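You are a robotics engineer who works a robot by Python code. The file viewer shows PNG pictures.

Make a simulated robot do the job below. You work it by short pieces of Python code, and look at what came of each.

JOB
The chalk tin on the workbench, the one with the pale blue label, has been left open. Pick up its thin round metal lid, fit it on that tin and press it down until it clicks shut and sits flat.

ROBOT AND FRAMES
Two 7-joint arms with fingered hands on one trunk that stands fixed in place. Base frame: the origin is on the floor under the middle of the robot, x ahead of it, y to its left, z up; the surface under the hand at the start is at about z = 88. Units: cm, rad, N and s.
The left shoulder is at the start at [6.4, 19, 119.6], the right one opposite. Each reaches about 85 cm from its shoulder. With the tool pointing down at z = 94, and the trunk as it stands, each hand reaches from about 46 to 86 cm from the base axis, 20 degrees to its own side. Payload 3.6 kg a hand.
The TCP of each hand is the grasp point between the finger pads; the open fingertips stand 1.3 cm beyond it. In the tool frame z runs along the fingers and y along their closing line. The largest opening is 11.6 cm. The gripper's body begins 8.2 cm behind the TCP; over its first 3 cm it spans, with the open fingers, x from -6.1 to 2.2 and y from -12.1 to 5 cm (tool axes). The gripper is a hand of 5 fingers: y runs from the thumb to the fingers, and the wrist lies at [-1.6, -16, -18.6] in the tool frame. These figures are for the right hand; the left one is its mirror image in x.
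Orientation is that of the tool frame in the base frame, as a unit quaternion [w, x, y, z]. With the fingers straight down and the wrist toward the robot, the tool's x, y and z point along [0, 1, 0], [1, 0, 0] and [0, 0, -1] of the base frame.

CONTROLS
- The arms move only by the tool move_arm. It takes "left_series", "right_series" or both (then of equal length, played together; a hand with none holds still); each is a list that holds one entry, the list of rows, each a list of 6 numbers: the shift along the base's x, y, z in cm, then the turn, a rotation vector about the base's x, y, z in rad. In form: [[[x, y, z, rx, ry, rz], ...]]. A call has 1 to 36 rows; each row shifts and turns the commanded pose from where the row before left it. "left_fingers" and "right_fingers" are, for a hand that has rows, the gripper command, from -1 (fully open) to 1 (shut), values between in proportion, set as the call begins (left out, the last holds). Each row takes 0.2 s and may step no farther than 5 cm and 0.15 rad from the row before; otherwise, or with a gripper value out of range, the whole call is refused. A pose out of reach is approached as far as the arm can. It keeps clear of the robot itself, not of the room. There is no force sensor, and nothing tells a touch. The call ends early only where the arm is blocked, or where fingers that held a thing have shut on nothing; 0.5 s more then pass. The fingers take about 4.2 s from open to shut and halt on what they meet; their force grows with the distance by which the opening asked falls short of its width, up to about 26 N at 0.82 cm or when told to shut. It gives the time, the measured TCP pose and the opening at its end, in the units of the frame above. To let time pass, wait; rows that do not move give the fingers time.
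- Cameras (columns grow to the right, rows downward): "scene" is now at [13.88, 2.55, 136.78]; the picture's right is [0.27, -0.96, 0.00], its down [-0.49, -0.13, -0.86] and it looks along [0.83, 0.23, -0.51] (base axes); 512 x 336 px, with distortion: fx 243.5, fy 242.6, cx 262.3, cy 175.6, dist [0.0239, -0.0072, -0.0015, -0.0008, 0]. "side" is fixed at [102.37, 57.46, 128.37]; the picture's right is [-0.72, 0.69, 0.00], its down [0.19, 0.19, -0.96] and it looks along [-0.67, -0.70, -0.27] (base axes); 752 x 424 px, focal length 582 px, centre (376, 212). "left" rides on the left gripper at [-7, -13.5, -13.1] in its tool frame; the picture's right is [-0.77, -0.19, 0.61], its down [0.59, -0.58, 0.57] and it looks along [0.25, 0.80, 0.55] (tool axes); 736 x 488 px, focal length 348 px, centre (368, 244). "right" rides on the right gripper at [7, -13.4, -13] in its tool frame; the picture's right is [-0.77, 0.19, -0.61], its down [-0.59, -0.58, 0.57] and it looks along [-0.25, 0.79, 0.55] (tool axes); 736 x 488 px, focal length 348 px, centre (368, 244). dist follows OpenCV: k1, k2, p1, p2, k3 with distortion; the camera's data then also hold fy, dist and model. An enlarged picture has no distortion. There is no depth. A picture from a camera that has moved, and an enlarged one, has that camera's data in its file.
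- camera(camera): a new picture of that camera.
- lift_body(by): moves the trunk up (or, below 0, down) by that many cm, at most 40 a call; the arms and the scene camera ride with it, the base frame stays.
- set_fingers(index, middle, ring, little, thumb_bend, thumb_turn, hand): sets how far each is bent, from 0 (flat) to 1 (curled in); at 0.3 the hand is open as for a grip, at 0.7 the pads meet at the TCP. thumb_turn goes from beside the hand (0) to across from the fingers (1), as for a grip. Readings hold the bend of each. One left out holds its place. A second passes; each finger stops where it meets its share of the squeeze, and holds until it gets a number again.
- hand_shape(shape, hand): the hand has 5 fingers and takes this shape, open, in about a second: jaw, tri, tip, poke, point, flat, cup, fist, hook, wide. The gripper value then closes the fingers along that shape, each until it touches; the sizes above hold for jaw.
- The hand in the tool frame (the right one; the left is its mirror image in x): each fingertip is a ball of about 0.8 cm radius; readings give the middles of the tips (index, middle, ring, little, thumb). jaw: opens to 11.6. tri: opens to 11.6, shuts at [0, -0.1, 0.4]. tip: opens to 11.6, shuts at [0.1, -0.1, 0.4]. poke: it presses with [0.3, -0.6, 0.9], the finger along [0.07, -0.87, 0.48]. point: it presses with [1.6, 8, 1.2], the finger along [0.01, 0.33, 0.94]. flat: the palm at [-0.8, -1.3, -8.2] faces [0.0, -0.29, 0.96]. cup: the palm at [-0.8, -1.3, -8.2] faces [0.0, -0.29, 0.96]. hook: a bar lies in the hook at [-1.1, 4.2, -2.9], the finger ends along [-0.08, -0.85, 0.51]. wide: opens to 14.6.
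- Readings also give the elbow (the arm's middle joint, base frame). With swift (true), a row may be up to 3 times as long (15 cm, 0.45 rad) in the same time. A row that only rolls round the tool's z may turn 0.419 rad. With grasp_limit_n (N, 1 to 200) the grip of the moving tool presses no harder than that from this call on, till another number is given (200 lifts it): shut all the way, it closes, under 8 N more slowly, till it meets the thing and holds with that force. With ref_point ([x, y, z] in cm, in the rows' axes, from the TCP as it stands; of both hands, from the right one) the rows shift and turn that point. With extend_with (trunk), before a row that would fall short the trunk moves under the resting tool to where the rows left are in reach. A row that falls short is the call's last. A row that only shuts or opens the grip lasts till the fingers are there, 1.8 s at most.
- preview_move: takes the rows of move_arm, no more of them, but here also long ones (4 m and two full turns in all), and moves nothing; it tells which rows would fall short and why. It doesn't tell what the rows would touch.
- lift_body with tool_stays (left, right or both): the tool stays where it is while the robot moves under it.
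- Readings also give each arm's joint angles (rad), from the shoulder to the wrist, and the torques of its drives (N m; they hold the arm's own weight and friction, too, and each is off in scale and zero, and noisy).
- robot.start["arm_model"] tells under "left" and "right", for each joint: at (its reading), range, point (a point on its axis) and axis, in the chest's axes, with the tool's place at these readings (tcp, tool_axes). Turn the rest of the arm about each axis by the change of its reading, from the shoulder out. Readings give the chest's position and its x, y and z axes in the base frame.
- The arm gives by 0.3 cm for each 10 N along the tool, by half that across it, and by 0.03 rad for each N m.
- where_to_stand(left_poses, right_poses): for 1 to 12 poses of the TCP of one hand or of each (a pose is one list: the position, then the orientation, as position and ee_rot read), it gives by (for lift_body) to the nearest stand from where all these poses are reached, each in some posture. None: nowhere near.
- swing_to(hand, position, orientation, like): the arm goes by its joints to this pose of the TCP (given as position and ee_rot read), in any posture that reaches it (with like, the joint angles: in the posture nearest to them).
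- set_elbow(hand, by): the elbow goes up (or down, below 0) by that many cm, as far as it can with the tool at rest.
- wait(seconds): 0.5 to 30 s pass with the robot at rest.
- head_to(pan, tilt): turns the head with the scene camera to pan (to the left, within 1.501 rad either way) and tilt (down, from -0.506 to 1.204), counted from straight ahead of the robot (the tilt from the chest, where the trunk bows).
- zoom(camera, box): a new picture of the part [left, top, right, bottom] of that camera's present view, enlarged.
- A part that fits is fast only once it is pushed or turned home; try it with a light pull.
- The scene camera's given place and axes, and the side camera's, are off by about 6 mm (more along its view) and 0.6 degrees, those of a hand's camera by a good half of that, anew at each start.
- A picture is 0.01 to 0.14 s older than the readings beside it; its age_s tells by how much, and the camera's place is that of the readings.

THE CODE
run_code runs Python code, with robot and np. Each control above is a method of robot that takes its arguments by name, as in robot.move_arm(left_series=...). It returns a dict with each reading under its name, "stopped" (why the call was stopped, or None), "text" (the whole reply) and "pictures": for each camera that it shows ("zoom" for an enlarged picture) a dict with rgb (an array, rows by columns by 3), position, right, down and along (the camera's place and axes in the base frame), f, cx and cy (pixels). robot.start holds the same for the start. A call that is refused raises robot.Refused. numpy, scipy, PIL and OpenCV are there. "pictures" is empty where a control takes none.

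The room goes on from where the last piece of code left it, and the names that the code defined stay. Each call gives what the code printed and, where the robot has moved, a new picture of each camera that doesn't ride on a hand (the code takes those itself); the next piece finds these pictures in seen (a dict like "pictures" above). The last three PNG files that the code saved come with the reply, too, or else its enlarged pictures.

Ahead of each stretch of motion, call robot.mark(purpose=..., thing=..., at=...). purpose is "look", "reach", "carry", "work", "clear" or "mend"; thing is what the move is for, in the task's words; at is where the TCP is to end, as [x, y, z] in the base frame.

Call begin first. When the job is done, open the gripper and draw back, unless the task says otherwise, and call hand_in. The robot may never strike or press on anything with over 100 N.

Request:
begin()

```text
The code runs in /workdir/runs/start0.
time_s: 0.0
left_position: [45.96, 24.53, 119.01]
left_ee_rot: [-0.001, 0.706, 0.708, 0.0]
left_gripper_width: 11.6
left_shape: jaw
left_bend: [0.3, 0.3, 0.3, 0.3, 0.3, 0.98]
left_fingertips: [[-0.84, 6.69, 0.6], [0.97, 6.54, 0.53], [2.84, 6.58, 0.05], [4.44, 6.55, -1.98], [-0.03, -6.73, 0.38]]
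left_joint angles: [0.946, 1.29, 0.023, 2.276, 1.269, -1.843, 0.902]
left_joint torques: [10.5, 8.44, 5.28, -1.16, -1.04, 0.79, -0.04]
left_elbow: [22.0, 46.25, 118.46]
right_position: [48.02, -16.42, 121.44]
right_ee_rot: [0.0, 0.706, 0.708, 0.0]
right_gripper_width: 11.57
right_shape: jaw
right_bend: [0.3, 0.3, 0.3, 0.3, 0.3, 0.98]
right_fingertips: [[0.89, 6.54, 0.53], [-0.92, 6.56, 0.58], [-2.76, 6.54, 0.0], [-4.38, 6.64, -2.04], [-0.01, -6.76, 0.41]]
right_joint angles: [1.358, 1.18, -0.382, 2.217, 1.234, -1.888, 1.103]
right_joint torques: [13.93, 4.54, 4.71, -3.01, -1.14, 0.83, -0.04]
right_elbow: [27.92, -41.55, 123.35]
trunk travel left (down, up): [-38.4, 37.9]
chest position: [2.77, 0.08, 119.08]
chest axes: [[0.9959, 0.0004, -0.0904], [-0.0004, 1.0, -0.0001], [0.0904, 0.0001, 0.9959]]
head pan, tilt: [0.269, 0.529]
at 0 s; pictures: scene, side
```

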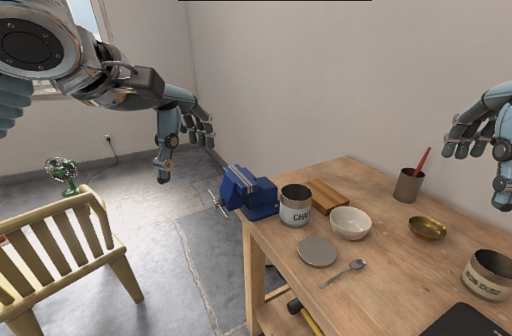

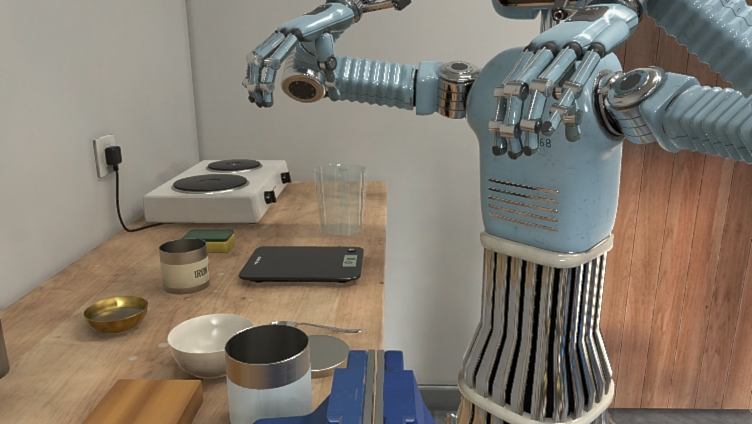

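```python
from PIL import Image
import json
def save(p,n): Image.fromarray(np.asarray(p['rgb']).astype('uint8')).save(n)
def cam(p): return {k:(np.round(v,4).tolist() if not isinstance(v,(str,dict)) and v is not None else v) for k,v in p.items() if k!='rgb'}
print(robot.start.keys())
for k,p in robot.start['pictures'].items(): print(k,cam(p))
z1=robot.zoom(camera='scene',box=[260,170,390,280])['pictures']['zoom']; save(z1,'z1.png'); print(cam(z1),z1['rgb'].shape)
z2=robot.zoom(camera='side',box=[200,300,390,424])['pictures']['zoom']; save(z2,'z2.png'); print(cam(z2),z2['rgb'].shape)
print(robot.start['arm_model'])
```

```text
dict_keys(['stopped', 'text', 'time_s', 'left_position', 'left_ee_rot', 'left_gripper_width', 'left_shape', 'left_bend', 'left_fingertips', 'left_joint angles', 'left_joint torques', 'left_elbow', 'right_position', 'right_ee_rot', 'right_gripper_width', 'right_shape', 'right_bend', 'right_fingertips', 'right_joint angles', 'right_joint torques', 'right_elbow', 'trunk travel left (down, up)', 'chest position', 'chest axes', 'head pan, tilt', 'pictures', 'arm_model'])
scene {'position': [13.88, 2.55, 136.78], 'right': [0.2665, -0.9638, 0.0], 'down': [-0.487, -0.1346, -0.863], 'along': [0.8318, 0.23, -0.5052], 'f': 243.5, 'cx': 262.3, 'cy': 175.6, 'fy': 242.6, 'dist': [0.0239, -0.0072, -0.0015, -0.0008, 0.0], 'model': 'radial', 'age_s': 0.035}
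right {'position': [34.56, -9.57, 134.47], 'right': [0.1886, -0.7693, 0.6104], 'down': [-0.5767, -0.5898, -0.5653], 'along': [0.7949, -0.2455, -0.5549], 'f': 348.2, 'cx': 368.0, 'cy': 244.0, 'age_s': 0.039}
left {'position': [32.45, 17.46, 132.16], 'right': [-0.1863, -0.7686, -0.6119], 'down': [-0.5778, 0.5895, -0.5645], 'along': [0.7946, 0.2484, -0.554], 'f': 348.2, 'cx': 368.0, 'cy': 244.0, 'age_s': 0.036}
side {'position': [102.37, 57.46, 128.37], 'right': [-0.7222, 0.6917, 0.0], 'down': [0.1863, 0.1945, -0.9631], 'along': [-0.6662, -0.6955, -0.2693], 'f': 582.5, 'cx': 376.0, 'cy': 212.0, 'age_s': 0.037}
{'position': [13.88, 2.55, 136.78], 'right': [0.2665, -0.9638, 0.0], 'down': [-0.487, -0.1346, -0.863], 'along': [0.8318, 0.23, -0.5052], 'f': 735.7, 'cx': 67.4, 'cy': 16.8, 'age_s': 0.035} (333, 512, 3)
{'position': [102.37, 57.46, 128.37], 'right': [-0.7222, 0.6917, 0.0], 'down': [0.1863, 0.1945, -0.9631], 'along': [-0.6662, -0.6955, -0.2693], 'f': 1991.7, 'cx': 653.0, 'cy': -300.9, 'age_s': 0.037} (424, 752, 3)
{'left': {'at': [0.94649, 1.28997, 0.02251, 2.27643, 1.26903, -1.84254, 0.90216], 'range': [[-1.15192, 2.96706], [-0.40143, 2.56563], [-2.56563, 2.56563], [0.03491, 2.51327], [-2.86234, 2.86234], [-2.00713, 2.00713], [-3.00197, 3.00197]], 'point': [[1.96, 12.45, 0.01], [3.59, 19.01, 0.81], [7.76, 27.37, 0.26], [19.14, 46.21, 1.27], [22.54, 40.79, 8.52], [25.36, 26.0, 21.03], [29.76, 26.0, 17.73]], 'axis': [[0.0001, -0.9553, -0.2956], [0.5843, -0.2398, 0.7753], [-0.4452, -0.8935, 0.0592], [0.6915, -0.385, -0.6112], [-0.1443, 0.7554, -0.6392], [-0.4702, -0.6207, -0.6274], [-0.8, -0.0005, 0.6001]], 'slides': [False, False, False, False, False, False, False], 'tcp': [42.98, 24.39, 3.91], 'tool_axes': [[-0.0011, 1.0, -0.0006], [0.996, 0.0011, 0.0893], [0.0893, -0.0005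, -0.996]]}, 'right': {'at': [1.35787, 1.18002, -0.38205, 2.21657, 1.2343, -1.88845, 1.1034], 'range': [[-1.15192, 2.96706], [-0.40143, 2.56563], [-2.56563, 2.56563], [0.03491, 2.51327], [-2.86234, 2.86234], [-2.00713, 2.00713], [-3.00197, 3.00197]], 'point': [[1.96, -12.47, 0.01], [3.93, -18.8, 1.52], [9.76, -26.06, 2.45], [24.75, -41.62, 6.78], [27.09, -34.78, 13.19], [27.2, -18.17, 23.56], [31.61, -18.17, 20.27]], 'axis': [[-0.0001, -0.9554, 0.2955], [-0.211, -0.2888, -0.9339], [0.6227, -0.7761, 0.0993], [-0.6205, -0.4124, 0.667], [0.006, 0.848, 0.5299], [0.5353, -0.4503, 0.7146], [0.8005, 0.0006, -0.5993]], 'slides': [False, False, False, False, False, False, False], 'tcp': [44.83, -16.54, 6.45], 'tool_axes': [[-0.0006, 1.0, 0.0001], [0.9959, 0.0006, 0.0903], [0.0903, 0.0002, -0.9959]]}}
at 0 s; pictures: z1.png, z2.png
```

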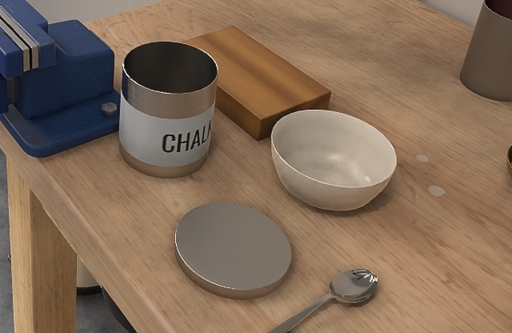

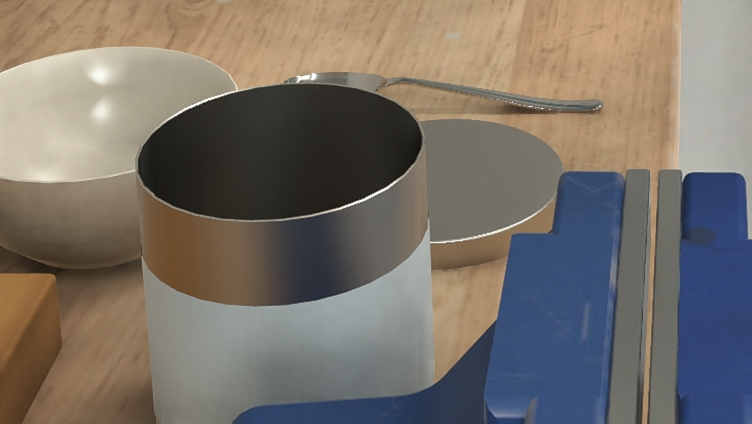

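```python
pl=robot.camera(camera='left')['pictures']['left']; save(pl,'l.png')
pr=robot.camera(camera='right')['pictures']['right']; save(pr,'r.png')
z3=robot.zoom(camera='scene',box=[400,200,512,336])['pictures']['zoom']; save(z3,'z3.png')
```

```text
at 0 s; pictures: l.png, r.png, z3.png
```

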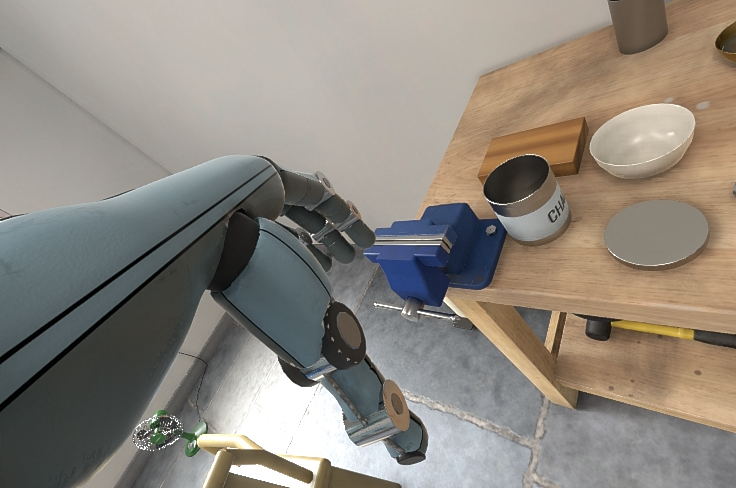

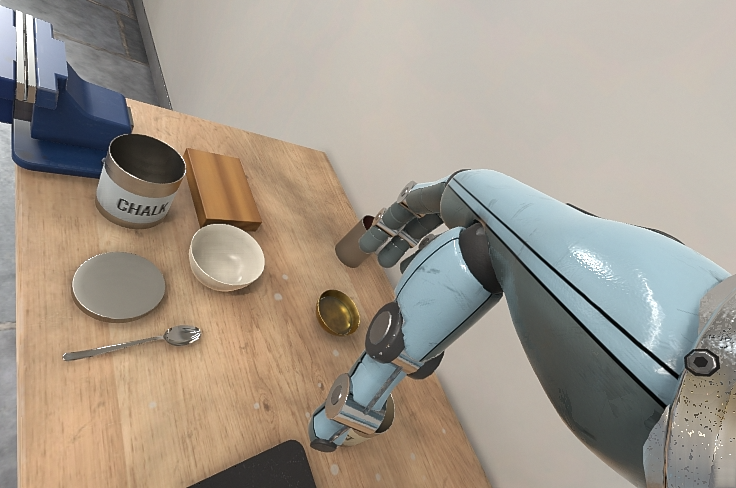

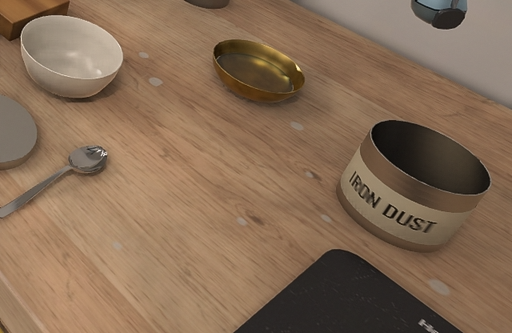

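```python
Z={}
Z['l_lid']=robot.zoom(camera='left',box=[585,185,730,281])['pictures']['zoom']
Z['r_lid']=robot.zoom(camera='right',box=[45,238,190,334])['pictures']['zoom']
Z['s_lid']=robot.zoom(camera='scene',box=[275,224,360,280])['pictures']['zoom']
for k in Z: save(Z[k],k+'.png'); print(k,cam(Z[k]),Z[k]['rgb'].shape)
```

```text
l_lid {'position': [32.45, 17.46, 132.16], 'right': [-0.1863, -0.7686, -0.6119], 'down': [-0.5778, 0.5895, -0.5645], 'along': [0.7946, 0.2484, -0.554], 'f': 1767.3, 'cx': -1101.5, 'cy': 299.8, 'age_s': 0.036} (488, 736, 3)
r_lid {'position': [34.56, -9.57, 134.47], 'right': [0.1886, -0.7693, 0.6104], 'down': [-0.5767, -0.5898, -0.5653], 'along': [0.7949, -0.2455, -0.5549], 'f': 1767.3, 'cx': 1639.5, 'cy': 30.8, 'age_s': 0.039} (488, 736, 3)
s_lid {'position': [13.88, 2.55, 136.78], 'right': [0.2665, -0.9638, 0.0], 'down': [-0.487, -0.1346, -0.863], 'along': [0.8318, 0.23, -0.5052], 'f': 1446.2, 'cx': -71.0, 'cy': -288.3, 'age_s': 0.035} (333, 512, 3)
at 0 s; pictures: l_lid.png, r_lid.png, s_lid.png
```

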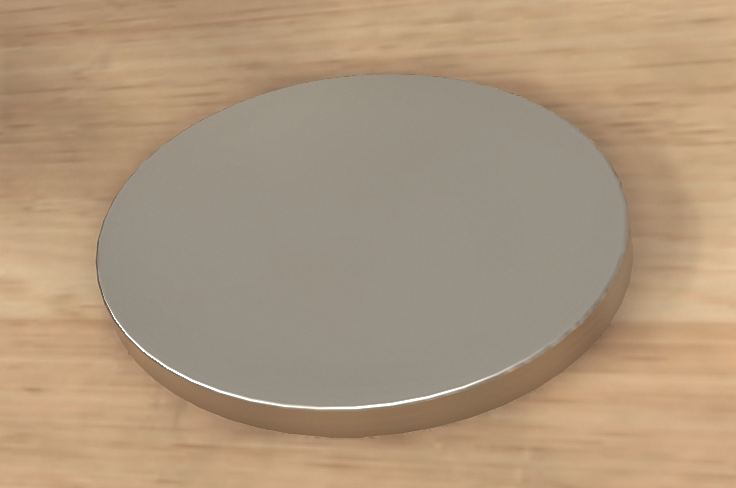

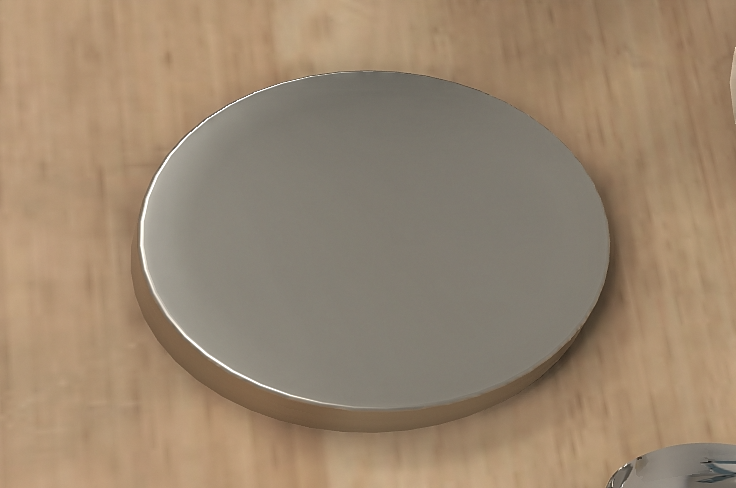

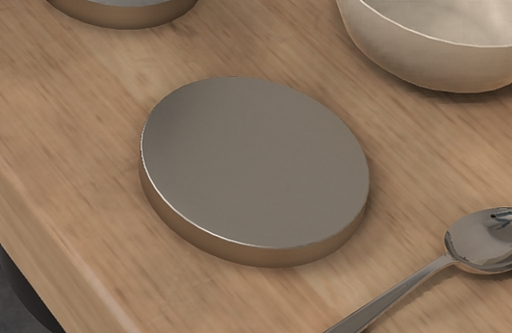

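```python
Z['l_tin']=robot.zoom(camera='left',box=[450,145,610,251])['pictures']['zoom']
Z['r_tin']=robot.zoom(camera='right',box=[60,126,220,232])['pictures']['zoom']
Z['s_tin']=robot.zoom(camera='scene',box=[254,177,339,233])['pictures']['zoom']
Z['d_tin']=z2
for k in ['l_tin','r_tin','s_tin']: save(Z[k],k+'.png'); print(k,cam(Z[k]),Z[k]['rgb'].shape)
```

```text
l_tin {'position': [32.45, 17.46, 132.16], 'right': [-0.1863, -0.7686, -0.6119], 'down': [-0.5778, 0.5895, -0.5645], 'along': [0.7946, 0.2484, -0.554], 'f': 1601.6, 'cx': -377.2, 'cy': 455.6, 'age_s': 0.036} (488, 736, 3)
r_tin {'position': [34.56, -9.57, 134.47], 'right': [0.1886, -0.7693, 0.6104], 'down': [-0.5767, -0.5898, -0.5653], 'along': [0.7949, -0.2455, -0.5549], 'f': 1601.6, 'cx': 1416.8, 'cy': 543.0, 'age_s': 0.039} (488, 736, 3)
s_tin {'position': [13.88, 2.55, 136.78], 'right': [0.2665, -0.9638, 0.0], 'down': [-0.487, -0.1346, -0.863], 'along': [0.8318, 0.23, -0.5052], 'f': 1441.9, 'cx': 54.0, 'cy': -8.5, 'age_s': 0.035} (333, 512, 3)
at 0 s; pictures: l_tin.png, r_tin.png, s_tin.png
```

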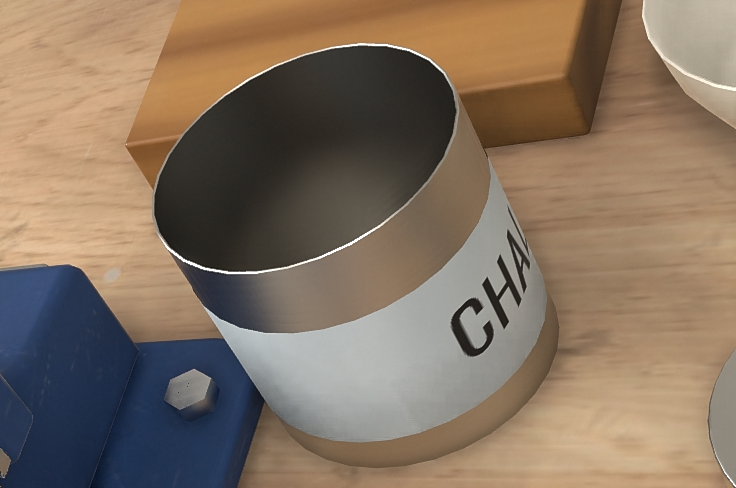

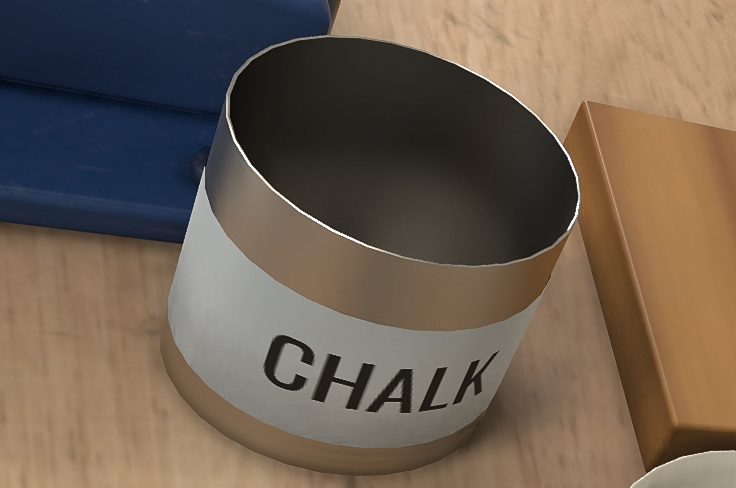

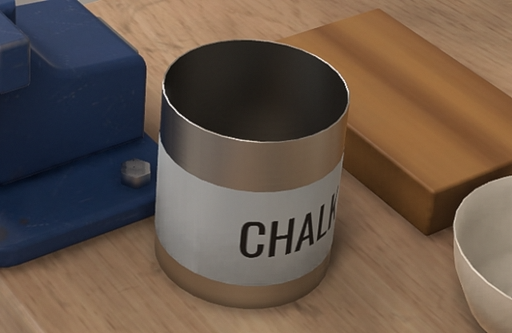

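```python
from scipy.optimize import least_squares
from scipy.spatial.transform import Rotation as Rot
import cv2
def ray(p,u,v):
    d=np.array(p['along'])+np.array(p['right'])*(u-p['cx'])/p['f']+np.array(p['down'])*(v-p['cy'])/p.get('fy',p['f'])
    return d/np.linalg.norm(d)
def onz(p,u,v,z):
    d=ray(p,u,v); o=np.array(p['position']); return o+d*(z-o[2])/d[2]
def proj(p,X):
    X=np.atleast_2d(X)-np.array(p['position']); a=X@np.array(p['along'])
    return np.c_[p['cx']+p['f']*(X@np.array(p['right']))/a, p['cy']+p.get('fy',p['f'])*(X@np.array(p['down']))/a]
PT={
'l_lid':[(97,258),(108,210),(150,157),(220,110),(300,82),(385,73),(470,82),(550,110),(605,160),(627,215),(616,275),(575,328),(500,373),(420,398),(325,408),(240,399),(170,371),(118,323)],
'r_lid':[(141,235),(152,185),(190,133),(260,90),(365,71),(470,88),(550,132),(595,185),(609,240),(598,298),(560,351),(490,390),(380,409),(290,396),(215,360),(160,300)],
's_lid':[(141,148),(152,110),(190,83),(232,76),(290,86),(340,117),(369,170),(360,210),(325,238),(270,248),(215,235),(165,198)],
'l_tin':[(153,207),(172,152),(230,95),(300,57),(370,44),(430,59),(458,110),(440,165),(390,218),(320,257),(240,273),(180,257)],
'r_tin':[(227,100),(250,60),(325,36),(410,47),(490,80),(555,135),(580,200),(555,245),(480,266),(390,253),(300,210),(245,152)],
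's_tin':[(162,85),(185,54),(245,40),(305,51),(340,76),(349,100),(325,131),(265,142),(205,130),(172,108)],
'd_tin':[(136,168),(160,122),(230,92),(310,83),(385,97),(425,140),(405,178),(340,208),(255,221),(180,209)],
}
BOT={
'l_lid':[(135,360),(200,408),(270,430),(345,437),(430,427),(520,396),(590,345),(625,295)],
'r_lid':[(135,290),(170,355),(230,402),(300,425),(370,432),(450,421),(520,391)],
's_lid':[(145,195),(180,237),(230,261),(275,267),(325,256),(355,232)],
'l_tin':[(300,443),(340,463),(385,467),(450,452),(510,417),(548,370),(558,330)],
'r_tin':[(162,362),(190,405),(250,445),(320,470),(385,475),(440,459)],
's_tin':[(157,260),(185,291),(250,309),(300,299),(325,277)]
}
def fit1(p,pts,z):
    P=np.array([onz(p,u,v,z)[:2] for u,v in pts])
    s=least_squares(lambda c:np.linalg.norm(P-c[:2],axis=1)-c[2],[*P.mean(0),4])
    return s.x,np.std(s.fun)
def fitN(keys,D,z0):
    def res(c):
        return np.concatenate([np.linalg.norm(np.array([onz(Z[k],u,v,c[2])[:2] for u,v in D[k]])-c[:2],axis=1)-c[3] for k in keys])
    c0,_=fit1(Z[keys[0]],D[keys[0]],z0)
    s=least_squares(res,[c0[0],c0[1],z0,c0[2]]); return s.x,np.std(s.fun)
np.set_printoptions(precision=3,suppress=True)
for name,D,keys,z0 in [('lidtop',PT,['l_lid','r_lid','s_lid'],89),('lidbot',BOT,['l_lid','r_lid','s_lid'],88),('tintop',PT,['l_tin','r_tin','s_tin','d_tin'],97),('tinbot',BOT,['l_tin','r_tin','s_tin'],88)]:
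    c,e=fitN(keys,D,z0); print(name,c,e, 'hands only',fitN(keys[:2],D,z0))
    for k in keys: print('   ',k,fit1(Z[k],D[k],c[2]))
```

```text
lidtop [60.659  0.566 88.348  4.867] 0.1292212489005224 hands only (array([60.641,  0.499, 88.435,  4.864]), np.float64(0.0862317260444415))
    l_lid (array([60.642,  0.461,  4.938]), np.float64(0.025590696677276537))
    r_lid (array([60.755,  0.53 ,  4.8  ]), np.float64(0.02166311061061975))
    s_lid (array([60.544,  0.795,  4.843]), np.float64(0.02691821757024314))
lidbot [60.639  0.641 87.038  4.804] 0.1169677952381389 hands only (array([60.642,  0.578, 87.148,  4.834]), np.float64(0.09711173737640295))
    l_lid (array([60.734,  0.41 ,  4.984]), np.float64(0.00985270632930926))
    r_lid (array([60.822,  0.587,  4.844]), np.float64(0.014249765283306714))
    s_lid (array([60.751,  0.832,  4.951]), np.float64(0.014035883978083795))
tintop [71.998  8.336 97.901  4.433] 0.315414247057999 hands only (array([73.015,  8.241, 97.231,  4.516]), np.float64(0.16621931788920993))
    l_tin (array([72.433,  8.464,  4.501]), np.float64(0.026641263327401937))
    r_tin (array([72.115,  7.882,  4.36 ]), np.float64(0.020886352806545633))
    s_tin (array([71.607,  8.512,  4.384]), np.float64(0.04577737350905814))
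    d_tin (array([71.669,  8.505,  4.47 ]), np.float64(0.04289059203314522))
tinbot [73.25   8.462 86.709  4.547] 0.13729961759958695 hands only (array([73.147,  8.355, 87.047,  4.616]), np.float64(0.04594739527911458))
    l_tin (array([73.478,  8.302,  4.636]), np.float64(0.012892789011547447))
    r_tin (array([73.416,  8.497,  4.684]), np.float64(0.04244789978518303))
    s_tin (array([73.137,  8.677,  4.613]), np.float64(0.0051458977961898154))
at 0 s; pictures: none, as the robot has not moved
```

```python
Z['d_lid']=z2
PT['d_lid']=[(430,121),(470,119),(520,129),(550,148),(562,170),(552,200),(520,224),(480,236),(435,243)]
BOT['d_lid']=[(435,269),(470,265),(503,257)]
CAMOF={'l':'left','r':'right','s':'scene','d':'side'}
CN=['left','right','scene','side']
def corr(p,e):
    # e: 3 shift (camera axes, cm), 3 rot (camera axes, rad)
    A=np.array([p['right'],p['down'],p['along']]).T
    A2=A@Rot.from_rotvec(e[3:6]).as_matrix()
    q={k:v for k,v in p.items()}
    q['position']=np.array(p['position'])+A@e[:3]; q['right'],q['down'],q['along']=A2.T
    return q
def circ_res(p,pts,c,r,n=None):
    # approx pixel distance of points to projected circle, in rad
    t=np.linspace(0,2*np.pi,721)
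    if n is None: a,b=np.array([1,0,0.]),np.array([0,1,0.])
    else:
        n=n/np.linalg.norm(n); a=np.cross([0,1,0],n); a/=np.linalg.norm(a); b=np.cross(n,a)
    Q=proj(p,c+r*(np.outer(np.cos(t),a)+np.outer(np.sin(t),b)))
    P=np.array(pts,float); M=(Q[1:]+Q[:-1])/2
    i=np.argmin(((P[:,None]-M[None])**2).sum(2),1)
    T=Q[i+1]-Q[i]; T/=np.linalg.norm(T,axis=1)[:,None]
    D=P-Q[i]
    return (D[:,0]*T[:,1]-D[:,1]*T[:,0])
def BA(x0=None,verbose=True):
    def res(x):
        E={c:x[9+6*i:15+6*i] for i,c in enumerate(CN)}
        lx,ly,lr,lh,tx,ty,tr,th,zt=x[:9]
        R=[]
        for D,top in((PT,1),(BOT,0)):
            for k,pts in D.items():
                p=corr(Z[k],E[CAMOF[k[0]]])
                if 'lid' in k: R.append(circ_res(p,pts,np.array([lx,ly,zt+lh*top]),lr)/1.5)
                else: R.append(circ_res(p,pts,np.array([tx,ty,zt+th*top]),tr)/1.5)
        for c in CN:
            s=0.55 if c in('left','right') else 1
            R.append(E[c]/(s*np.array([.4,.4,.7,.007,.007,.007])))
        return np.concatenate(R)
    if x0 is None: x0=np.r_[60.7,.5,4.85,1.3,73,8.3,4.55,10,87.2,np.zeros(24)]
    s=least_squares(res,x0,x_scale=np.r_[np.ones(9),np.tile([1,1,1,.01,.01,.01],4)])
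    C=np.linalg.inv(s.jac.T@s.jac)
    if verbose:
        print('lx,ly,lr,lh,tx,ty,tr,th,zt',s.x[:9],'\nsd',np.sqrt(np.diag(C))[:9],'rms',np.sqrt(np.mean(s.fun**2)))
        for i,c in enumerate(CN): print(c,s.x[9+6*i:12+6*i],np.degrees(s.x[12+6*i:15+6*i]))
    return s.x
X=BA()
E={c:X[9+6*i:15+6*i] for i,c in enumerate(CN)}
def tri(obs):
    A=np.zeros((3,3));b=np.zeros(3)
    for p,u,v in obs:
        d=ray(p,u,v);M=np.eye(3)-np.outer(d,d);A+=M;b+=M@np.array(p['position'])
    return np.linalg.solve(A,b)
L=corr(pl,E['left']);Rr=corr(pr,E['right']);S1=corr(z1,E['scene']);D2=corr(z2,E['side'])
for z in (91,92,93):
    print('bowl',z,fit1(Rr,[(190,250),(200,229),(222,223),(250,235),(264,262),(252,282),(230,286),(203,275)],z),fit1(L,[(590,150),(610,120),(660,104),(695,122),(680,152),(635,169),(600,165)],z))
print('spoon',[onz(Rr,u,v,X[8]+.5) for u,v in [(64,357),(120,346),(165,337),(185,325),(202,333)]])
print('vice base',[onz(Rr,u,v,X[8]+1) for u,v in [(15,160),(100,168)]])
print('vice jaw',tri([(L,451,238),(Rr,25,105),(D2,654,171)]))
print('table edge',[onz(Rr,u,v,X[8]) for u,v in [(17,200),(19,480)]])
```

```text
lx,ly,lr,lh,tx,ty,tr,th,zt [60.145  0.84   4.79   1.186 72.171  8.554  4.445  9.945 88.097] 
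sd [0.256 0.174 0.032 0.024 0.306 0.177 0.03  0.074 0.344] rms 0.6275034980835491
left [ 0.161 -0.013  0.482] [-0.093  0.105 -0.208]
right [-0.063 -0.113 -0.887] [ 0.294  0.114 -0.036]
scene [ 0.02   0.148 -0.101] [0.489 0.034 0.034]
side [-0.427 -0.069 -0.208] [-0.031  0.005 -0.227]
bowl 91 (array([72.364, -6.731,  5.841]), np.float64(0.11396060689351398)) (array([72.389, -8.004,  5.974]), np.float64(0.17769062292613855))
bowl 92 (array([71.49 , -6.788,  5.708]), np.float64(0.11136986937200785)) (array([71.419, -7.38 ,  5.827]), np.float64(0.17333567297860805))
bowl 93 (array([70.616, -6.845,  5.576]), np.float64(0.10877913185049963)) (array([70.449, -6.757,  5.681]), np.float64(0.16898072303107534))
spoon [array([50.312, -0.651, 88.597]), array([53.908, -4.005, 88.597]), array([57.387, -7.222, 88.597]), array([60.075, -8.209, 88.597]), array([ 60.332, -10.593,  88.597])]
vice base [array([67.028, 20.838, 89.097]), array([73.723, 15.122, 89.097])]
vice jaw [66.871 19.816 99.759]
table edge [array([63.076, 16.667, 88.097]), array([40.64 , -5.445, 88.097])]
at 0 s; pictures: none, as the robot has not moved
```

```python
R0=np.array([[0,1,0],[1,0,0],[0,0,-1.]]).T
def Ryaw(deg): return Rot.from_euler('z',deg,degrees=True)*Rot.from_matrix(R0)
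def q2R(q): return Rot.from_quat([q[1],q[2],q[3],q[0]])
def R2q(R): q=R.as_quat(); return [q[3],q[0],q[1],q[2]]
p0=np.array(robot.start['right_position'])
rows=[[*(np.array([60.15,.84,96])-p0),0,0,np.radians(90)],[0,0,-6.6,0,0,0],[0,0,12,0,0,0],[12,7.7,0,0,0,np.radians(-55)],[0,0,-4,0,0,0]]
r=robot.preview_move(right_series=[[list(map(float,x)) for x in rows]]); print(r['text'])
print(robot.where_to_stand(right_poses=[[60.15,.84,89.3,*R2q(Ryaw(90))],[72.2,8.55,97,*R2q(Ryaw(35))]])['text'])
```

```text
every row is in reach
right fingertips at the last pose, as now bent (base frame): [[77.0, 13.0, 96.9], [78.1, 11.4, 96.9], [79.1, 9.9, 97.4], [80.0, 8.6, 99.4], [66.6, 4.6, 97.0]]
by: -20.0
at 0 s; pictures: scene, side
```

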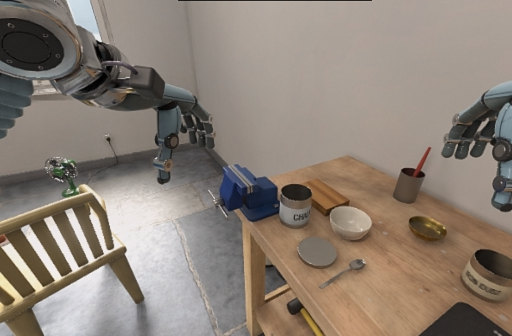

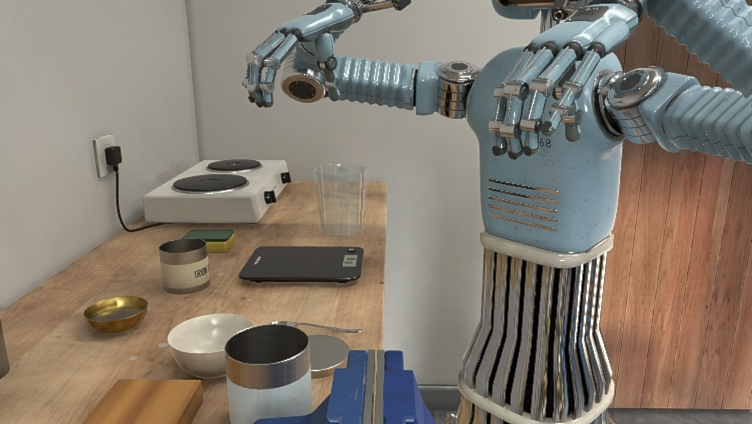

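```python
for pos,yaws in (([60.15,.84,89.3],(60,70,80,85,90)),([60.15,.84,100],(60,80,90)),([72.2,8.55,97],(0,20,35,45))):
    for y in yaws: print(pos,y,robot.where_to_stand(right_poses=[[*pos,*map(float,R2q(Ryaw(y)))]])['text'])
AM=robot.start['arm_model']['right']
def fk(q,chest=robot.start):
    R=np.eye(3);t=np.zeros(3);pts=[];axs=[]
    for i in range(7):
        p=np.array(AM['point'][i]);a=np.array(AM['axis'][i])
        pts.append(R@p+t);axs.append(R@a)
        Ri=Rot.from_rotvec(a*(q[i]-AM['at'][i])).as_matrix()
        t=R@(p-Ri@p)+t;R=R@Ri
    C=np.array(chest['chest axes']).T;c=np.array(chest['chest position'])
    return C@(R@np.array(AM['tcp'])+t)+c, C@R@np.array(AM['tool_axes']).T,[C@p+c for p in pts],[C@a for a in axs]
print(fk(AM['at'])[:2])
rg=np.array(AM['range'])
def ik(pos,R,q0):
    def res(q):
        p,M,_,_=fk(q); return np.r_[p-pos,30*(Rot.from_matrix(M)*R.inv()).as_rotvec(),.05*(q-q0)]
    s=least_squares(res,q0,bounds=(rg[:,0],rg[:,1])); return s.x,np.linalg.norm(s.fun[:6]),fk(s.x)[2][3]
q0=np.array(AM['at'])
for pos,y in (([60.15,.84,96],90),([60.15,.84,89.3],90),([60.15,.84,89.3],80),([72.2,8.55,97],35),([72.2,8.55,97],20)): print(pos,y,ik(np.array(pos),Ryaw(y),q0))
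```

```text
[60.15, 0.84, 89.3] 60 by: 0.0
[60.15, 0.84, 89.3] 70 by: -10.0
[60.15, 0.84, 89.3] 80 by: -20.0
[60.15, 0.84, 89.3] 85 by: -20.0
[60.15, 0.84, 89.3] 90 by: -30.0
[60.15, 0.84, 100] 60 by: 0.0
[60.15, 0.84, 100] 80 by: -10.0
[60.15, 0.84, 100] 90 by: -20.0
[72.2, 8.55, 97] 0 by: -20.0
[72.2, 8.55, 97] 20 by: -20.0
[72.2, 8.55, 97] 35 by: -20.0
[72.2, 8.55, 97] 45 by: -20.0
(array([ 48.006, -16.441, 121.453]), array([[-0.001,  1.   , -0.   ],
       [ 1.   ,  0.001,  0.   ],
       [ 0.   , -0.   , -1.   ]]))
[60.15, 0.84, 96] 90 (array([ 1.147,  0.43 , -0.403,  0.999,  1.5  , -1.481, -1.075]), np.float64(0.0006785838722065681), array([ 35.18 , -24.645, 108.256]))
[60.15, 0.84, 89.3] 90 (array([ 1.081,  0.382, -0.425,  0.902,  1.477, -1.406, -1.208]), np.float64(0.000810810418300923), array([ 34.225, -23.797, 105.831]))
[60.15, 0.84, 89.3] 80 (array([ 0.992,  0.451, -0.477,  1.124,  1.439, -1.264, -0.956]), np.float64(0.000580522326485997), array([ 32.605, -26.503, 104.057]))
[72.2, 8.55, 97] 35 (array([ 1.347,  0.344, -0.822,  0.956,  0.961, -0.899,  0.167]), np.float64(0.0005709658174244046), array([ 37.174, -19.445, 112.466]))
[72.2, 8.55, 97] 20 (array([ 1.374,  0.335, -0.926,  1.042,  0.71 , -0.991,  0.64 ]), np.float64(0.0004124999667096969), array([ 37.304, -18.792, 112.943]))
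at 0 s; pictures: scene, side
```

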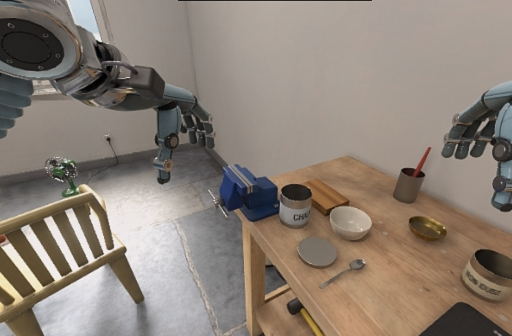

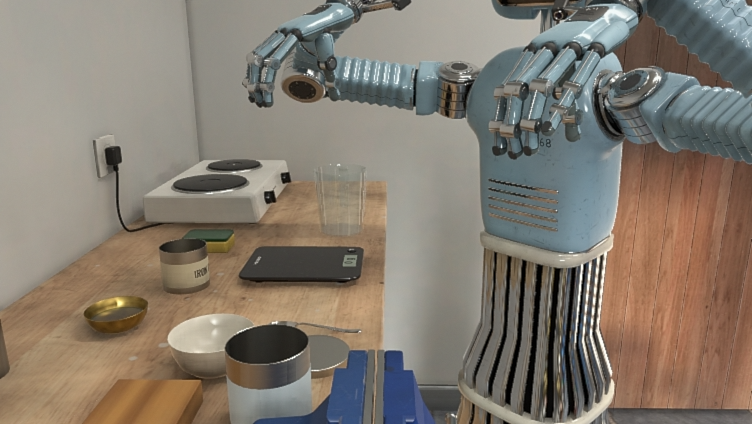

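```python
def ease(s): s=np.clip(s,0,1); return s*s*(3-2*s)
def mkrows(P,Rs):
    return [[*map(float,P[i+1]-P[i]),*map(float,(Rs[i+1]*Rs[i].inv()).as_rotvec())] for i in range(len(P)-1)]
def path(p0,Ra,p1,Rb,n,xy=(0,1),z=(0,1),rot=None):
    rot=rot or xy
    p0=np.array(p0,float);p1=np.array(p1,float); rv=(Rb*Ra.inv()).as_rotvec()
    f=lambda s,w: ease((s-w[0])/(w[1]-w[0]))
    S=np.linspace(0,1,n+1)
    P=[p0+(p1-p0)*np.array([f(s,xy),f(s,xy),f(s,z)]) for s in S]
    Rs=[Rot.from_rotvec(rv*f(s,rot))*Ra for s in S]
    return mkrows(P,Rs)
def show(r):
    for k in ['stopped','time_s','right_position','right_ee_rot','right_gripper_width','right_bend','right_fingertips','right_joint angles','right_joint torques','chest position']: print(k,r.get(k))
robot.mark(purpose='reach',thing='lid of the chalk tin',at=[60.15,0.84,89.5])
r=robot.hand_shape(shape='tri',hand='right'); show(r)
cp=np.array(r['right_position']); cR=q2R(r['right_ee_rot'])
tp=np.array([60.15,.84,94.0]); tR=Ryaw(90)
rows=path(cp,cR,tp,tR,22,xy=(0,.8),z=(0,1),rot=(0,.75))
print(np.abs(np.array(rows)).max(0)); pv=robot.preview_move(right_series=[rows]); print(pv['text'])
if pv['text'].startswith('every row'):
    r=robot.move_arm(right_series=[rows]); cp,cR=tp,tR; show(r)
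    r1=r
    pr1=robot.camera(camera='right')['pictures']['right']; save(pr1,'r.png')
    pl1=robot.camera(camera='left')['pictures']['left']; save(pl1,'l.png')
```

```text
stopped None
time_s 0.9
right_position [48.0, -16.45, 121.44]
right_ee_rot [0.0, 0.707, 0.708, 0.0]
right_gripper_width 10.66
right_bend [0.3, 0.3, 0.93, 0.92, 0.36, 0.98]
right_fingertips [[0.91, 6.56, 0.52], [-0.92, 6.56, 0.58], [-2.67, -2.63, -4.71], [-3.76, -2.77, -5.17], [-0.01, -6.76, 0.41]]
right_joint angles [1.358, 1.18, -0.382, 2.217, 1.234, -1.888, 1.105]
right_joint torques [13.6, 5.03, 4.89, -2.96, -1.12, 0.71, -0.08]
chest position [2.77, 0.08, 119.08]
[1.033 1.47  1.866 0.    0.    0.142]
every row is in reach
right fingertips at the last pose, as now bent (base frame): [[59.1, 7.3, 93.6], [61.1, 7.3, 93.6], [62.8, -1.9, 98.8], [63.9, -2.2, 99.5], [60.1, -6.0, 93.7]]
stopped None
time_s 6.4
right_position [60.09, 0.74, 94.17]
right_ee_rot [0.001, 0.001, 1.0, 0.002]
right_gripper_width 11.61
right_bend [0.3, 0.3, 0.94, 0.96, 0.3, 0.98]
right_fingertips [[0.91, 6.56, 0.52], [-0.92, 6.56, 0.58], [-2.56, -2.63, -5.04], [-3.73, -2.89, -5.99], [-0.01, -6.76, 0.41]]
right_joint angles [1.155, 0.497, -0.574, 1.0, 1.651, -1.368, -1.1]
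right_joint torques [20.19, 4.78, 4.93, 3.92, 1.3, 0.65, 0.02]
chest position [2.79, 0.04, 119.09]
at 6 s; pictures: scene, side, r.png, l.png
```

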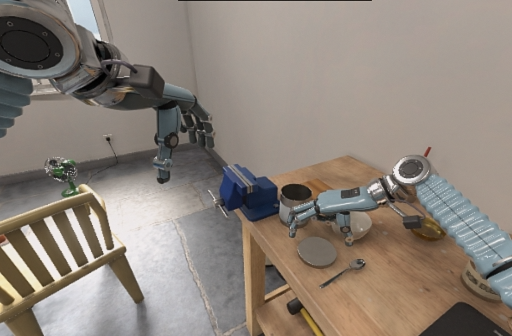

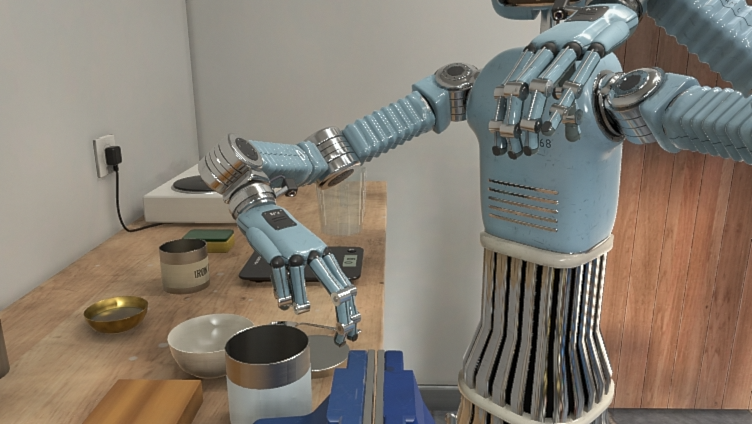

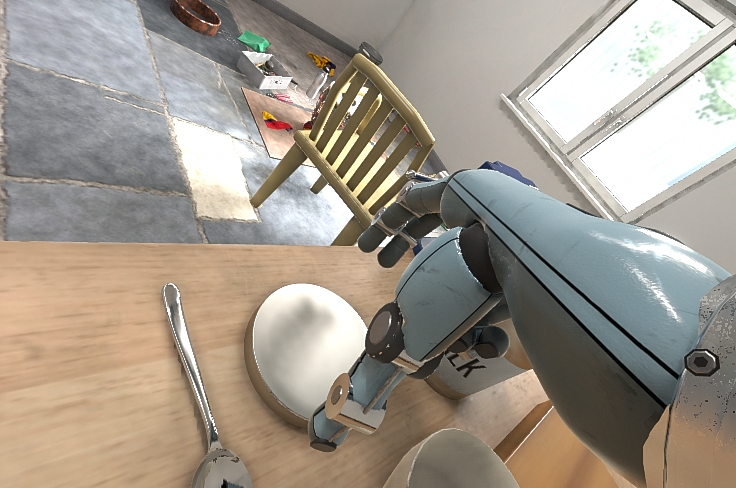

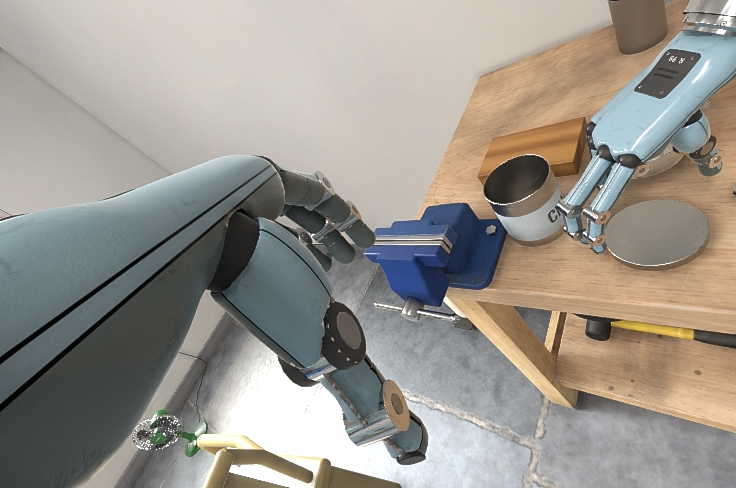

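```python
Z['r_lid1']=robot.zoom(camera='right',box=[190,272,440,438])['pictures']['zoom']
zs=robot.zoom(camera='scene',box=[270,200,380,272])['pictures']['zoom']
zl=robot.zoom(camera='left',box=[520,135,736,278])['pictures']['zoom']
def circle(c,r,n=90):
    t=np.linspace(0,2*np.pi,n); return np.array(c)+r*np.c_[np.cos(t),np.sin(t),0*t]
def overlay(p,e,sets,name,balls=None):
    q=corr(p,e); im=np.ascontiguousarray(np.asarray(p['rgb']).astype('uint8')).copy()
    for S,col in sets:
        for u,v in proj(q,S):
            if abs(u)<5000 and abs(v)<5000: cv2.circle(im,(int(round(u)),int(round(v))),1,col,-1)
    if balls is not None:
        for b in balls:
            u,v=proj(q,b)[0]; d=(b-q['position'])@q['along']
            cv2.circle(im,(int(round(u)),int(round(v))),int(.8*q['f']/d),(255,255,0),1)
    Image.fromarray(im).save(name)
def tips(r): return np.array(r['right_position'])+q2R(r['right_ee_rot']).apply(np.array(r['right_fingertips']))
sets=[(circle([X[0],X[1],X[8]+X[3]],X[2]),(255,0,0)),(circle([X[0],X[1],X[8]],X[2]),(0,255,0))]
B=tips(r1)[[0,1,4]]
overlay(Z['r_lid1'],E['right'],sets,'a.png',B);overlay(zs,E['scene'],sets,'b.png',B);overlay(zl,E['left'],sets,'c.png',B)
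```

```text
at 6 s; pictures: a.png, b.png, c.png
```

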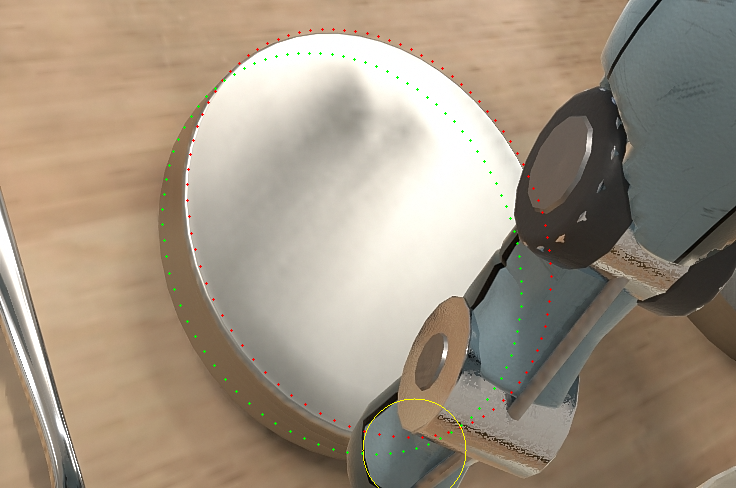

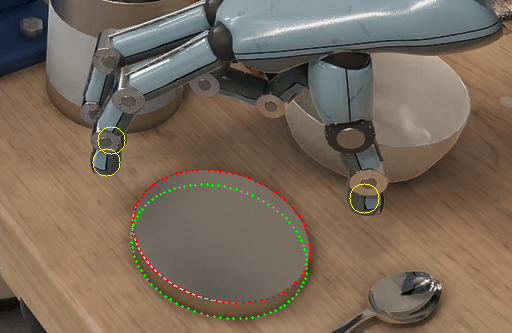

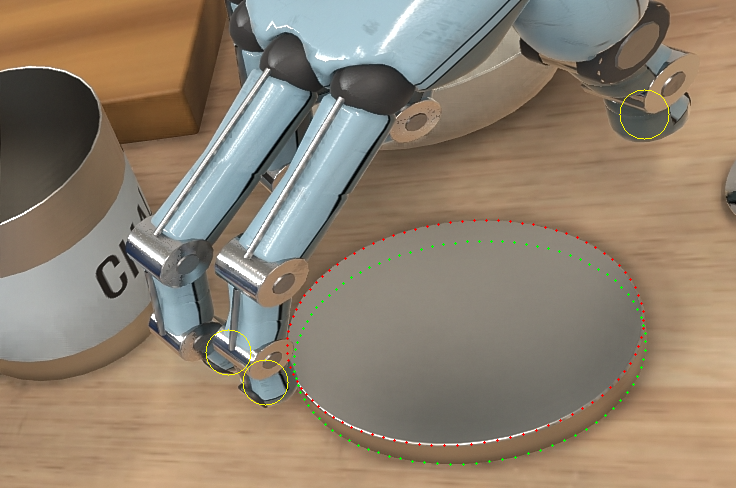

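```python
from scipy.ndimage import map_coordinates, gaussian_filter
def edges(p,e,c,r,angs,w=10,n=None,sig=1.0,thr=2):
    q=corr(p,e); im=gaussian_filter(np.asarray(p['rgb']).astype(float),(sig,sig,0)); out=[]
    for a in np.radians(angs):
        f=lambda a: proj(q,np.array(c)+r*np.array([np.cos(a),np.sin(a),0]))[0]
        u=f(a);t=f(a+.01)-u;t/=np.linalg.norm(t);nn=np.array([t[1],-t[0]])
        s=np.arange(-w,w+.01,.25);P=u+s[:,None]*nn
        if P.min()<2 or P[:,0].max()>im.shape[1]-3 or P[:,1].max()>im.shape[0]-3: continue
        v=np.stack([map_coordinates(im[...,k],[P[:,1],P[:,0]],order=3 if False else 1) for k in range(3)],1)
        g=gaussian_filter(np.linalg.norm(np.gradient(v,axis=0),axis=1)*4,2); i=np.argmax(g)
        if g[i]>thr and 1<i<len(s)-2: out.append(tuple(P[i]))
    return out
p=Z['r_lid1']
def vis(pts): return [(u,v) for u,v in pts if (u<340 or (v<155 and u<512))]
t=vis(edges(p,E['right'],[X[0],X[1]-.05,X[8]+X[3]-.05],X[2],np.arange(0,360,10),w=7))
b=[(u,v) for u,v in edges(p,E['right'],[X[0],X[1]-.05,X[8]-.05],X[2],np.arange(0,360,6),w=7,thr=1) if u<335 and v>150]
im=np.asarray(p['rgb']).astype('uint8').copy()
for u,v in t: cv2.circle(im,(round(u),round(v)),1,(255,0,0),-1)
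for u,v in b: cv2.circle(im,(round(u),round(v)),1,(0,255,0),-1)
Image.fromarray(im).resize((1472,976),Image.BICUBIC).save('a.png')
PT['r_lid1']=t;BOT['r_lid1']=b
X=BA(X);E={c:X[9+6*i:15+6*i] for i,c in enumerate(CN)}
```

```text
lx,ly,lr,lh,tx,ty,tr,th,zt [60.25   0.776  4.798  1.234 72.332  8.517  4.459  9.982 87.962] 
sd [0.064 0.068 0.014 0.018 0.105 0.09  0.017 0.033 0.19 ] rms 0.6398963937412614
left [ 0.159 -0.054  0.487] [-0.116  0.1   -0.233]
right [-0.013 -0.061 -0.862] [ 0.316  0.157 -0.014]
scene [ 0.048  0.128 -0.141] [0.473 0.048 0.015]
side [-0.513  0.049 -0.479] [ 0.031 -0.027 -0.31 ]
at 6 s; pictures: a.png
```

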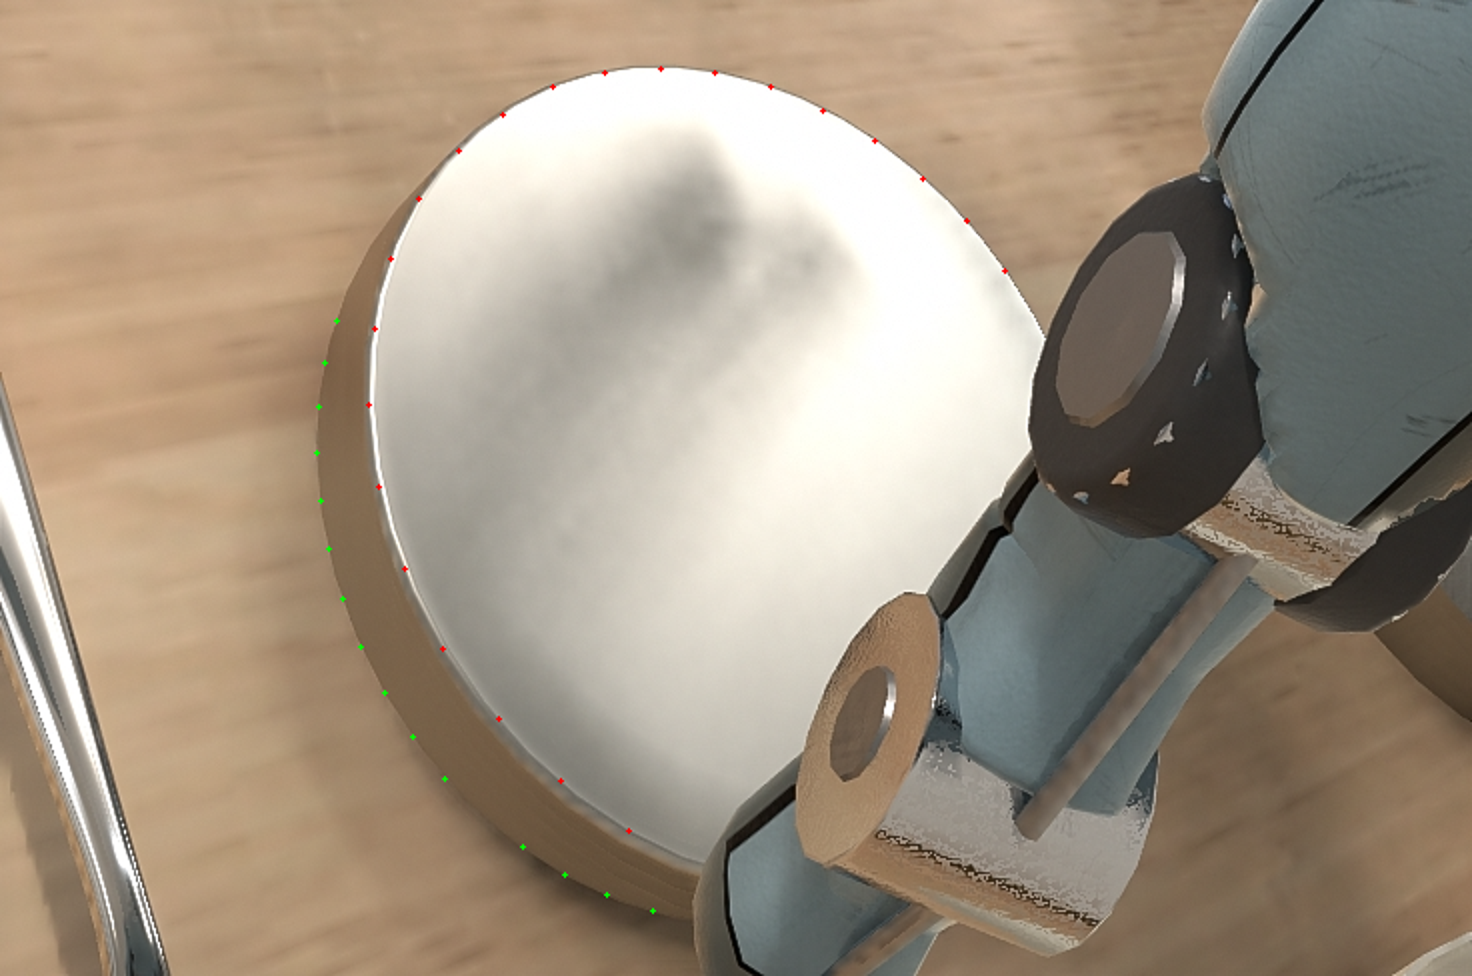

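```python
robot.mark(purpose='reach',thing='lid of the chalk tin',at=[60.25,0.78,89.45])
def lin(d,n,rv=(0,0,0)):
    s=np.diff(ease(np.linspace(0,1,n+1))); return [[*map(float,np.array(d)*k),*map(float,np.array(rv)*k)] for k in s]
d=np.array([60.25,.78,89.45])-np.array(r['right_position'])
r=robot.move_arm(right_series=[lin(d,7)],right_fingers=-0.87); show(r); r2=r
def views(boxr=[190,200,490,466],boxs=[275,215,360,271],boxl=[560,170,736,287]):
    V={}
    V['right']=robot.zoom(camera='right',box=boxr)['pictures']['zoom']
    V['scene']=robot.zoom(camera='scene',box=boxs)['pictures']['zoom']
    V['left']=robot.zoom(camera='left',box=boxl)['pictures']['zoom']
    return V
V2=views(boxr=[170,200,600,486])
sets=[(circle([X[0],X[1],X[8]+X[3]],X[2]),(255,0,0)),(circle([X[0],X[1],X[8]],X[2]),(0,255,0))]
print(tips(r))
for k,n in zip(V2,'abc'): overlay(V2[k],E[k],sets,n+'.png',tips(r)[[0,1,4]])
```

```text
stopped None
time_s 8.1
right_position [60.25, 0.86, 89.34]
right_ee_rot [0.001, 0.001, 1.0, 0.002]
right_gripper_width 10.86
right_bend [0.33, 0.32, 0.95, 0.96, 0.0, 0.98]
right_fingertips [[0.87, 6.17, 0.5], [-1.03, 6.18, 0.41], [-2.48, -2.66, -5.1], [-3.67, -2.78, -5.94], [0.01, -6.21, 0.32]]
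right_joint angles [1.114, 0.447, -0.581, 0.908, 1.63, -1.326, -1.204]
right_joint torques [19.95, 4.73, 4.23, 4.11, 1.24, 0.72, 0.08]
chest position [2.79, 0.04, 119.09]
[[59.393  7.034 88.863]
 [61.293  7.04  88.957]
 [62.714 -1.825 94.434]
 [63.903 -1.951 95.276]
 [60.228 -5.349 88.995]]
at 8 s; pictures: scene, side, a.png, b.png, c.png
```

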